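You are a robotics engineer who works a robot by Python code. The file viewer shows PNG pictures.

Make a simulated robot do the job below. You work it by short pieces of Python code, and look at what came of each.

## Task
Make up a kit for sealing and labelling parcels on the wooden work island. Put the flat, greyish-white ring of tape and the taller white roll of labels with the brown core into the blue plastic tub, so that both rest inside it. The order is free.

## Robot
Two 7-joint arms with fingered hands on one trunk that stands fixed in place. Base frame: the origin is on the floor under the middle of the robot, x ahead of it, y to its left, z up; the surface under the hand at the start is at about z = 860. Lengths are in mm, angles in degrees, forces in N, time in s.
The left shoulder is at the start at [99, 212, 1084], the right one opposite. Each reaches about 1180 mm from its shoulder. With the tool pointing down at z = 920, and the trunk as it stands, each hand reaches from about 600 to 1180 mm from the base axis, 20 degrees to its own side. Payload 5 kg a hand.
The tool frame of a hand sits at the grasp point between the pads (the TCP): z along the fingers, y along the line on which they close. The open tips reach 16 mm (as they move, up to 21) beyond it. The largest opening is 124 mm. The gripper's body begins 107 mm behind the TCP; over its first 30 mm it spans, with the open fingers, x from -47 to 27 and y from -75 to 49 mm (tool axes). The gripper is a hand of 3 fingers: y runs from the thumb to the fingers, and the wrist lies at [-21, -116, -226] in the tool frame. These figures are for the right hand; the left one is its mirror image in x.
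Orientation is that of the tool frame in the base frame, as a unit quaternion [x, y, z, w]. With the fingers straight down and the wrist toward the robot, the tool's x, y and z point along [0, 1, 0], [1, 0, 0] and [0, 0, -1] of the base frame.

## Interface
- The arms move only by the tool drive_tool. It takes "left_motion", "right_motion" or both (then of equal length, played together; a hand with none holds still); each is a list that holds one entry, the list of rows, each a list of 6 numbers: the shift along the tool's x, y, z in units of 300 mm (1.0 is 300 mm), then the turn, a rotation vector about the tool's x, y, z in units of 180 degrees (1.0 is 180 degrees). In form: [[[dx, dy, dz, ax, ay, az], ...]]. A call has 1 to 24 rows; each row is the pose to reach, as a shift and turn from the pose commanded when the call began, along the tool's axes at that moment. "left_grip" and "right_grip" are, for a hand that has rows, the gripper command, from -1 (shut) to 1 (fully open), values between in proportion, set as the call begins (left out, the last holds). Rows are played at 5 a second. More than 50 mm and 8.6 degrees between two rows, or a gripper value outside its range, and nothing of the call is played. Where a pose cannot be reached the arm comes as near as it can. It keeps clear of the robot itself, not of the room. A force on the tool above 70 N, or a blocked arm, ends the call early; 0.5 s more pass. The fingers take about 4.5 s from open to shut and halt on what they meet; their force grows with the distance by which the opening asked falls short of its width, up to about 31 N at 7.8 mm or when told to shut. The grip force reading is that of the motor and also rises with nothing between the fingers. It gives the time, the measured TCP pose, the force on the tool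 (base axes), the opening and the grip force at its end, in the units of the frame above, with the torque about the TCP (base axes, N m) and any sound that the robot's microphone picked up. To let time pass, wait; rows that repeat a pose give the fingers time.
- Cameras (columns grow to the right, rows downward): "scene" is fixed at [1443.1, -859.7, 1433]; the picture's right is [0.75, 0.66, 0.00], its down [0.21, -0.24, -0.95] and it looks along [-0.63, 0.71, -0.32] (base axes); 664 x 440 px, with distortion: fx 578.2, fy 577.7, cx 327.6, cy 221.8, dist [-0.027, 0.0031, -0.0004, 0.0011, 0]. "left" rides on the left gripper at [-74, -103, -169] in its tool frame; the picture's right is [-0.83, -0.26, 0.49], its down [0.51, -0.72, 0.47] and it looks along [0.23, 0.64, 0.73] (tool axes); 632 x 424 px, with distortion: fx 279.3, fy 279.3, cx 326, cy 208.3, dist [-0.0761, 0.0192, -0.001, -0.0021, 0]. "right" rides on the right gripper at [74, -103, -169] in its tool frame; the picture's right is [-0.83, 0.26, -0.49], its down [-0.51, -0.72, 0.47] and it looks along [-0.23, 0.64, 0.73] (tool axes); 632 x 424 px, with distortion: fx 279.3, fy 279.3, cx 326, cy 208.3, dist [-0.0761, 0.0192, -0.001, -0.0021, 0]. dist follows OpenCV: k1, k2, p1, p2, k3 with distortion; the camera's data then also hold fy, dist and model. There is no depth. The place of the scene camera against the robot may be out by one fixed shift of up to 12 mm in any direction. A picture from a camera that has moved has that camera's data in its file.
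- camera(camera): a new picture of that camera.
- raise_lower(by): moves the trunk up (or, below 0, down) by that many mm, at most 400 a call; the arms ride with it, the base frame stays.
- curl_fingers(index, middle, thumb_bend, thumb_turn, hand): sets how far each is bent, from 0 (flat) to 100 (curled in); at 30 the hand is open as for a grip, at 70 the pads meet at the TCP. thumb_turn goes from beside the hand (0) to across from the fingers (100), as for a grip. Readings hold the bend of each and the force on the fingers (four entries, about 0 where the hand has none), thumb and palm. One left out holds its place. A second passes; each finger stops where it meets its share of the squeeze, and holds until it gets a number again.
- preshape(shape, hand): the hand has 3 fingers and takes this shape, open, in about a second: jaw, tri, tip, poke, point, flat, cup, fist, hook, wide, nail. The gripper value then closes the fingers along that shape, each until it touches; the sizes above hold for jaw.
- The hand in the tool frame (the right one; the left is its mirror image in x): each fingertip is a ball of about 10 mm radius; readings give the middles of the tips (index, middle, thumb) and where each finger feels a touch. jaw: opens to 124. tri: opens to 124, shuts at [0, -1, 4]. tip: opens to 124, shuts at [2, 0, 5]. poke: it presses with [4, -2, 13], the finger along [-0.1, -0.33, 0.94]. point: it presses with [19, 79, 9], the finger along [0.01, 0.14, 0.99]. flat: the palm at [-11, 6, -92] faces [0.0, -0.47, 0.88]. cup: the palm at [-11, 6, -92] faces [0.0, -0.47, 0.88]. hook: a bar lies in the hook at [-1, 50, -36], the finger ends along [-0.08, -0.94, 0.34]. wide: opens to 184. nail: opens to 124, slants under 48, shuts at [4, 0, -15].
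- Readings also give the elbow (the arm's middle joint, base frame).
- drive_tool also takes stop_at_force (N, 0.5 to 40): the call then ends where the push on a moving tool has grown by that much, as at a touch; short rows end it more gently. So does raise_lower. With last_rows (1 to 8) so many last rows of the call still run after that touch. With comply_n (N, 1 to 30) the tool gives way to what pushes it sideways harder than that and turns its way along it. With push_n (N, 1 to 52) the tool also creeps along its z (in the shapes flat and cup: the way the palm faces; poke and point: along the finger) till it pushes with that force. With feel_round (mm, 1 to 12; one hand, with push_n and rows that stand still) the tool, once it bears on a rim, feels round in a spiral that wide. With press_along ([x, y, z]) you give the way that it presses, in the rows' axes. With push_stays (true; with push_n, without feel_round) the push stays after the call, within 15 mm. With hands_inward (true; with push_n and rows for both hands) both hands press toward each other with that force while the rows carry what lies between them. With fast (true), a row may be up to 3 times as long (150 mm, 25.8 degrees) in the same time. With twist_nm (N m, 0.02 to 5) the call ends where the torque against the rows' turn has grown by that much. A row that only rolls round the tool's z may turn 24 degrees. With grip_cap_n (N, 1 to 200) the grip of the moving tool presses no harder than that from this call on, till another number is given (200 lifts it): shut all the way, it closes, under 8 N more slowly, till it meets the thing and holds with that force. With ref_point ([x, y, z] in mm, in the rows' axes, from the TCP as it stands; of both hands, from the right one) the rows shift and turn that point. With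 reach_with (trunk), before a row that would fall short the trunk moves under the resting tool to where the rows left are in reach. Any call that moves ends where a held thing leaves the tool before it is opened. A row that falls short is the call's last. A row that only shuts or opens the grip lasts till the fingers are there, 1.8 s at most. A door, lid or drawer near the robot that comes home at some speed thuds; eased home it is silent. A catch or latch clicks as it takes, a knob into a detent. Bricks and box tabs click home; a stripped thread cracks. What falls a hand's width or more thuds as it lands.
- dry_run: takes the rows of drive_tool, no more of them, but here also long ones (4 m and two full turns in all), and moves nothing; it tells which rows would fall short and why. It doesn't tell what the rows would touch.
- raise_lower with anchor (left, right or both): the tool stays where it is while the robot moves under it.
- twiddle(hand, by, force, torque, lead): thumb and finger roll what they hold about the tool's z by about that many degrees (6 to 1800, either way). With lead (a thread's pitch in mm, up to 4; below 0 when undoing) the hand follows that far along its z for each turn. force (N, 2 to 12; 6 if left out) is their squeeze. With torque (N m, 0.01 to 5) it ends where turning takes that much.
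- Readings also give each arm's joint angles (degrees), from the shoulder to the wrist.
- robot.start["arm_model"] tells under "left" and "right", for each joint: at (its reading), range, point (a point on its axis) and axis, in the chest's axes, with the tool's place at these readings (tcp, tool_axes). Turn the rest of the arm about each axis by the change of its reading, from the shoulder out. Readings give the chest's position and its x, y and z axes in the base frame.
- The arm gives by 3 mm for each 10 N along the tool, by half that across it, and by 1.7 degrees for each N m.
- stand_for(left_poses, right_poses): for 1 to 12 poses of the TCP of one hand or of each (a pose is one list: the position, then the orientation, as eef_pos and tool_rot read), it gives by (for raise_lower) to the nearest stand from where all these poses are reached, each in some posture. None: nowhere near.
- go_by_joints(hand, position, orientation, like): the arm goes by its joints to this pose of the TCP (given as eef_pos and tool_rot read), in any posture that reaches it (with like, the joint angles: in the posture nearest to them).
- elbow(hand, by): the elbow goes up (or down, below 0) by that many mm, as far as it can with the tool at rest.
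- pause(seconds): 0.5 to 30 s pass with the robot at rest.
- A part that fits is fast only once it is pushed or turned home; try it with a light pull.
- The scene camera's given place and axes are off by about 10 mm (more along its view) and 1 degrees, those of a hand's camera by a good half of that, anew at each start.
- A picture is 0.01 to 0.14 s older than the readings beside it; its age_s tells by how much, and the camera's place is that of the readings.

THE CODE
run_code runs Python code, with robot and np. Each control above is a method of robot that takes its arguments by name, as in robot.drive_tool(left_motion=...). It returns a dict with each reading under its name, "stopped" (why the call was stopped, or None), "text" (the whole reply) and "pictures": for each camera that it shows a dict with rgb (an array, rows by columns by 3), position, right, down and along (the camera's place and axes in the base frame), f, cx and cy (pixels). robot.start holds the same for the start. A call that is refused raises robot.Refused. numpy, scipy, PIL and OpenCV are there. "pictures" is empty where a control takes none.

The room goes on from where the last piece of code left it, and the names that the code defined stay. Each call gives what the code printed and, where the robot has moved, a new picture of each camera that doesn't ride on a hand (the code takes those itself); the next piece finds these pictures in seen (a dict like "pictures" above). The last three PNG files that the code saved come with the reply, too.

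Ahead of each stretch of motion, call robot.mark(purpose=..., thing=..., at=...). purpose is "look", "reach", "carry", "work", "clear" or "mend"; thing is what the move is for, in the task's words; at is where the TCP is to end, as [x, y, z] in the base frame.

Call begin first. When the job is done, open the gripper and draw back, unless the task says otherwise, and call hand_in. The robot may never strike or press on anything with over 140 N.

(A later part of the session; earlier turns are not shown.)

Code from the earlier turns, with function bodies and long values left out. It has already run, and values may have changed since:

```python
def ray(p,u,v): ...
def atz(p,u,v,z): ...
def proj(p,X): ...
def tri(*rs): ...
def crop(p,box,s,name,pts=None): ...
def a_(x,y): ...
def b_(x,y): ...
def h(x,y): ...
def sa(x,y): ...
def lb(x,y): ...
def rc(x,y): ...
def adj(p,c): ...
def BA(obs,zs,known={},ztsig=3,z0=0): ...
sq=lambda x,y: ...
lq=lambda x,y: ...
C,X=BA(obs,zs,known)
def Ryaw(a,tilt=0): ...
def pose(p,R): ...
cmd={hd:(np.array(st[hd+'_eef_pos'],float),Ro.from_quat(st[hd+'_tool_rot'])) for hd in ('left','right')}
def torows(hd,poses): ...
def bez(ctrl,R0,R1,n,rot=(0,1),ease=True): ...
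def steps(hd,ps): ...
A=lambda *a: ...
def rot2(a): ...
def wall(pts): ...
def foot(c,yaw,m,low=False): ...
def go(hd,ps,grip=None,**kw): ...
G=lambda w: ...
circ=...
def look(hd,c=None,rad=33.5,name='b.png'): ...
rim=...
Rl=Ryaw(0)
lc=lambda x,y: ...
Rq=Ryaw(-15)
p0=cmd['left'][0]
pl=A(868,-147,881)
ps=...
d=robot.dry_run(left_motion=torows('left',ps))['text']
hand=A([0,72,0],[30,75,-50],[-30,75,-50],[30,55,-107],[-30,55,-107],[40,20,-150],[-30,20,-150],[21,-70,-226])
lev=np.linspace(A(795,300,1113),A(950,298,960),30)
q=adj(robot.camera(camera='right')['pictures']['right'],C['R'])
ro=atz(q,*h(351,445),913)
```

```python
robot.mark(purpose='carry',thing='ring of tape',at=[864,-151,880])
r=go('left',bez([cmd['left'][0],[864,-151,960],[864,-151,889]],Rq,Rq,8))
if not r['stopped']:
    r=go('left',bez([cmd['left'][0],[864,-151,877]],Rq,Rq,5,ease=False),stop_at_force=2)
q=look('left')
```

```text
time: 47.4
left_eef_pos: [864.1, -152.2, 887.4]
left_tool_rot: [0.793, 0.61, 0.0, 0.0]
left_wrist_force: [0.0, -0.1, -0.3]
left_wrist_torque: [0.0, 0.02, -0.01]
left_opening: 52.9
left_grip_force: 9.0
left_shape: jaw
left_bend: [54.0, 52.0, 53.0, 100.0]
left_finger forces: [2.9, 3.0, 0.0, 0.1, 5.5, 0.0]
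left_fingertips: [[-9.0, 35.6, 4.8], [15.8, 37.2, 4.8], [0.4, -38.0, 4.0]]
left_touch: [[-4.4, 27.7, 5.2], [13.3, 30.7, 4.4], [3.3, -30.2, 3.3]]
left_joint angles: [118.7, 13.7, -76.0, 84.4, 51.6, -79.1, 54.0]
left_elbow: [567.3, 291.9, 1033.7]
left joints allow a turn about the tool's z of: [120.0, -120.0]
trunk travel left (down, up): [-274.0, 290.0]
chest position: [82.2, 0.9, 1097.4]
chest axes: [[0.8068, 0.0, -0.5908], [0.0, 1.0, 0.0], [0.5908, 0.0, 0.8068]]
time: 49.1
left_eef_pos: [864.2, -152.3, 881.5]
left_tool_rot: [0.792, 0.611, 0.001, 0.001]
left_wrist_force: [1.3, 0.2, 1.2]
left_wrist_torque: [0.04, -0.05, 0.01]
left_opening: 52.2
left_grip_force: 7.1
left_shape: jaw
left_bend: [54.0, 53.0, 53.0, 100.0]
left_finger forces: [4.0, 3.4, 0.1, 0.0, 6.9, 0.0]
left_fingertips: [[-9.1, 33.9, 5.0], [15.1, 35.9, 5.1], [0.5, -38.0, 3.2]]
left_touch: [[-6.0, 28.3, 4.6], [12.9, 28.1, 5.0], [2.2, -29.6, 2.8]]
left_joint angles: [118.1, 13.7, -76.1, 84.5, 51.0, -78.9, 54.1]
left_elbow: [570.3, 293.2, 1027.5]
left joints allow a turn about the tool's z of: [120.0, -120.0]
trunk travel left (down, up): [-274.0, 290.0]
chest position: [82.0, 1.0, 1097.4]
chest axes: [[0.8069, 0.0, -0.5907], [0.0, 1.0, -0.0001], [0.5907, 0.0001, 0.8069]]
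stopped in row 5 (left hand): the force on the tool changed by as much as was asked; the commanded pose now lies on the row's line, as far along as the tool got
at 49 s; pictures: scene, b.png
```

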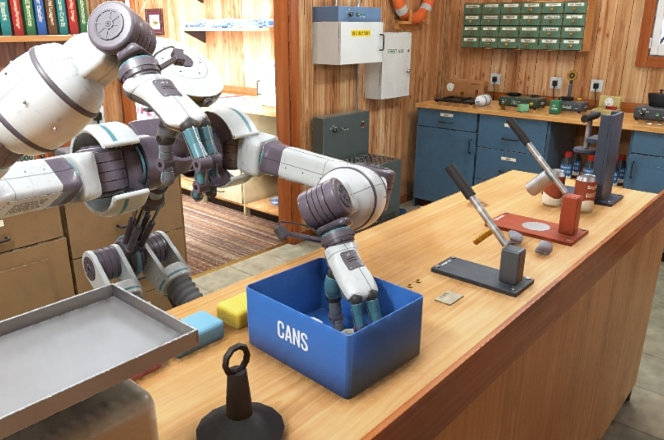

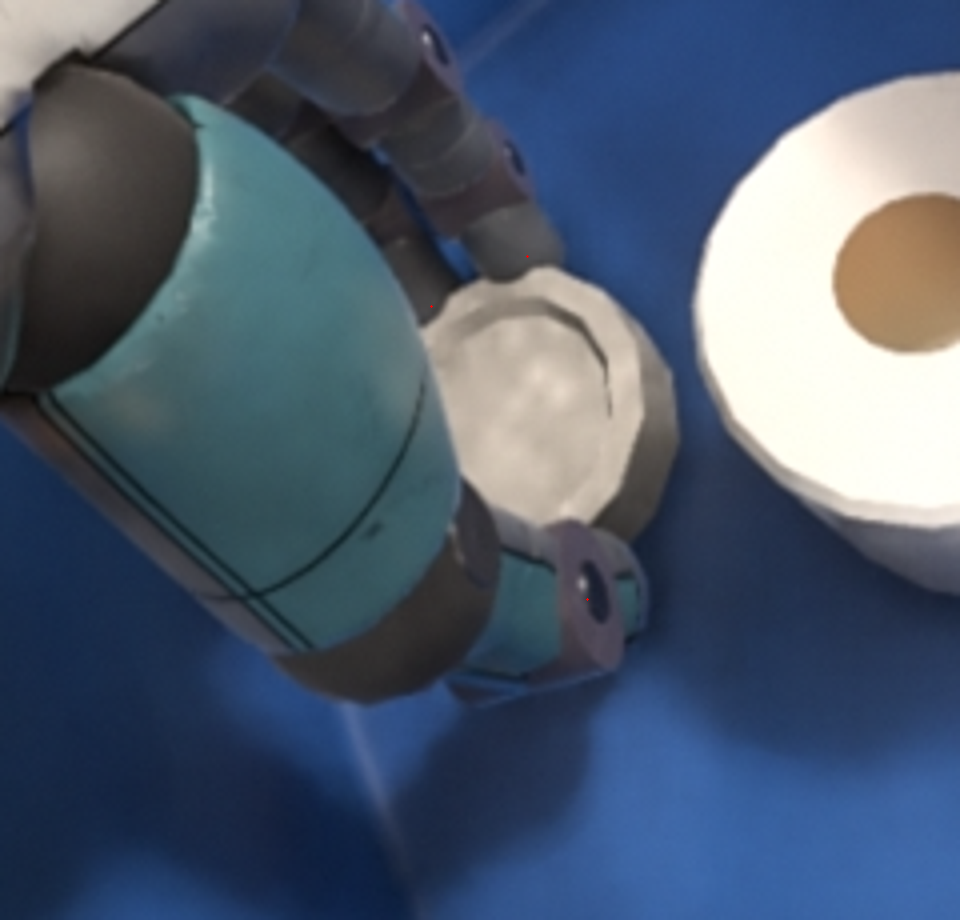

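```python
cmd['left']=(A(864,-151,881),Rq)
p0=cmd['left'][0]; pe=A(720,20,1170)
ps=bez([p0,p0+[0,0,160],p0+[0,0,240],pe],Rq,Rq,13)
print(steps('left',ps),[p.round().tolist() for p,_ in ps])
d=robot.dry_run(left_motion=torows('left',ps))['text']; print(d)
if d.startswith('every'):
    robot.mark(purpose='clear',thing='ring of tape',at=list(map(float,pe)))
    r=go('left',[cmd['left']],G(78))
    r=go('left',ps)
    crop(robot.camera(camera='left')['pictures']['left'],(0,0,632,424),2,'b.png')
    q=adj(robot.camera(camera='right')['pictures']['right'],C['R'])
    crop(q,(0,0,632,424),2,'a.png',proj(q,rim[:80]))
```

```text
(np.float64(37.91913124264008), np.float64(0.0)) [[864.0, -151.0, 896.0], [864.0, -151.0, 931.0], [863.0, -150.0, 969.0], [860.0, -146.0, 1007.0], [853.0, -138.0, 1043.0], [842.0, -125.0, 1077.0], [825.0, -105.0, 1104.0], [805.0, -81.0, 1125.0], [783.0, -55.0, 1141.0], [760.0, -27.0, 1154.0], [739.0, -3.0, 1163.0], [726.0, 13.0, 1168.0], [720.0, 20.0, 1170.0]]
every row is in reach
left fingertips at the last pose, as now bent (base frame): [[751.0, 2.0, 1165.0], [759.0, 24.0, 1165.0], [684.0, 29.0, 1167.0]]
time: 50.6
left_eef_pos: [864.3, -152.4, 881.1]
left_tool_rot: [0.792, 0.611, 0.0, 0.001]
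left_wrist_force: [0.2, 0.5, -0.1]
left_mean force: [0.02, -0.03, 0.49]
left_wrist_torque: [0.0, 0.0, 0.01]
left_opening: 76.3
left_grip_force: 0.0
left_shape: jaw
left_bend: [45.0, 45.0, 45.0, 99.0]
left_finger forces: [0.0, 0.0, 0.0, 0.1, 0.0, 0.0]
left_fingertips: [[-8.4, 48.0, 5.1], [15.9, 49.0, 5.0], [-0.2, -49.9, 4.3]]
left_joint angles: [118.1, 13.7, -76.1, 84.5, 51.1, -78.8, 54.1]
left_elbow: [570.3, 293.2, 1027.5]
left joints allow a turn about the tool's z of: [120.0, -120.0]
trunk travel left (down, up): [-274.0, 290.0]
chest position: [82.1, 0.9, 1097.4]
chest axes: [[0.8068, 0.0, -0.5908], [0.0, 1.0, 0.0], [0.5908, 0.0, 0.8068]]
time: 53.7
left_eef_pos: [722.1, 18.2, 1172.2]
left_tool_rot: [0.792, 0.611, 0.0, 0.002]
left_wrist_force: [0.8, -0.6, -0.1]
left_wrist_torque: [0.02, 0.02, 0.01]
left_opening: 76.8
left_grip_force: 0.0
left_shape: jaw
left_bend: [45.0, 45.0, 45.0, 99.0]
left_finger forces: [0.0, 0.0, 0.1, 0.0, 0.0, 0.0]
left_fingertips: [[-8.4, 48.0, 5.1], [15.9, 49.0, 5.0], [-0.2, -49.9, 4.3]]
left_joint angles: [133.6, 30.8, -59.1, 104.7, 72.9, -101.6, 52.7]
left_elbow: [521.6, 427.0, 1157.4]
left joints allow a turn about the tool's z of: [160.0, -90.0]
trunk travel left (down, up): [-274.0, 290.0]
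chest position: [82.2, 0.7, 1097.3]
chest axes: [[0.8068, 0.0002, -0.5909], [-0.0001, 1.0, 0.0002], [0.5909, -0.0001, 0.8068]]
at 54 s; pictures: scene, b.png, a.png
```

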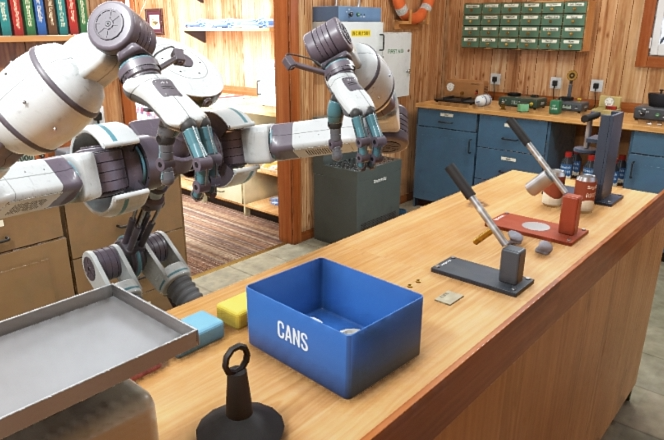

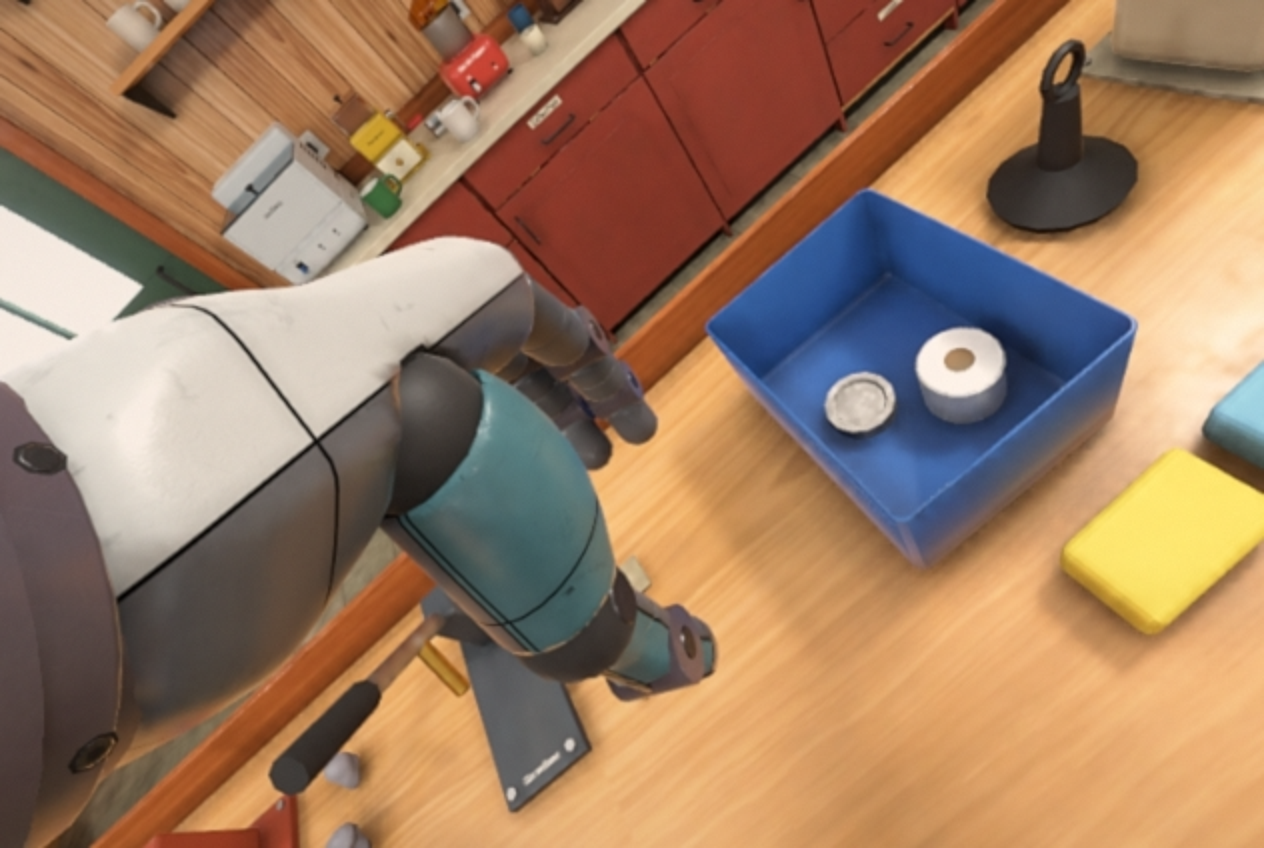

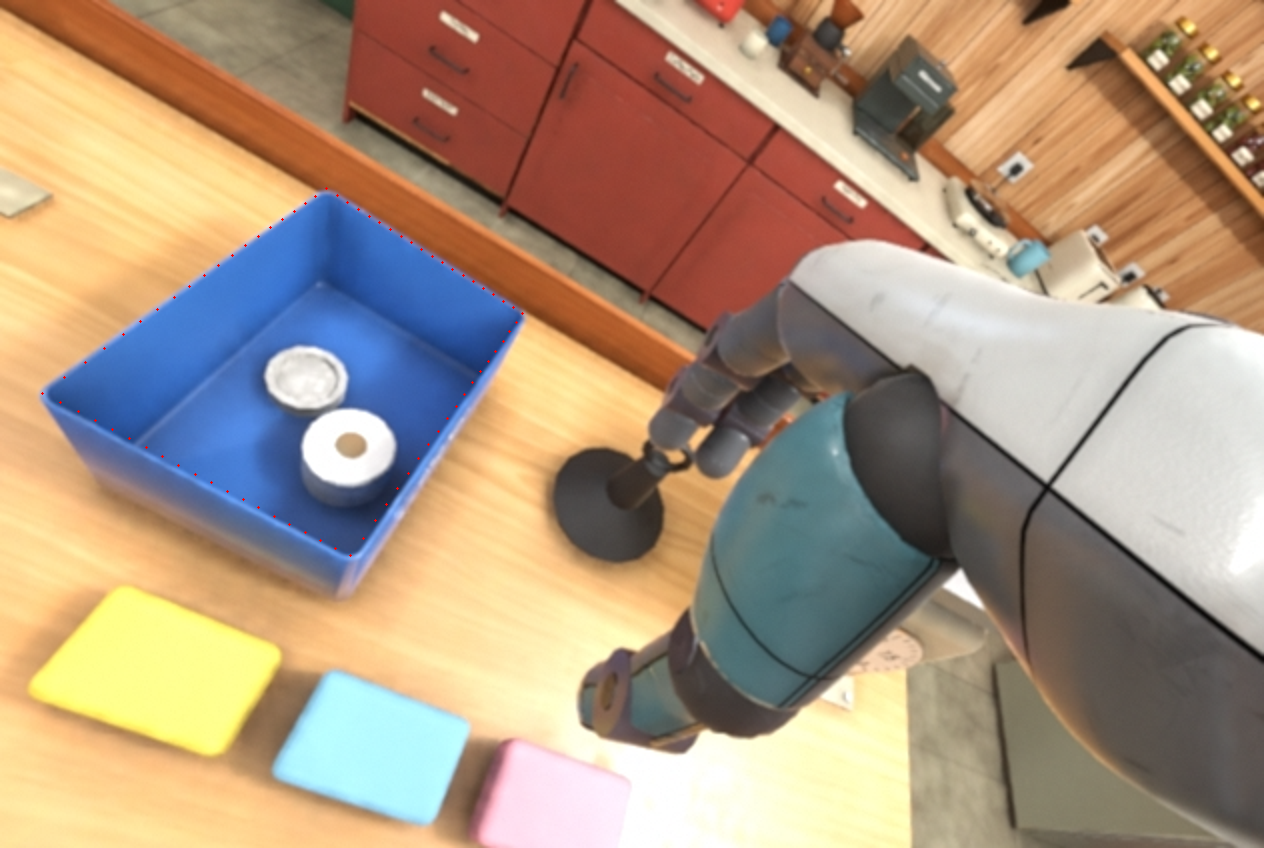

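Request:
hand_in()

```text
Handed in.
```

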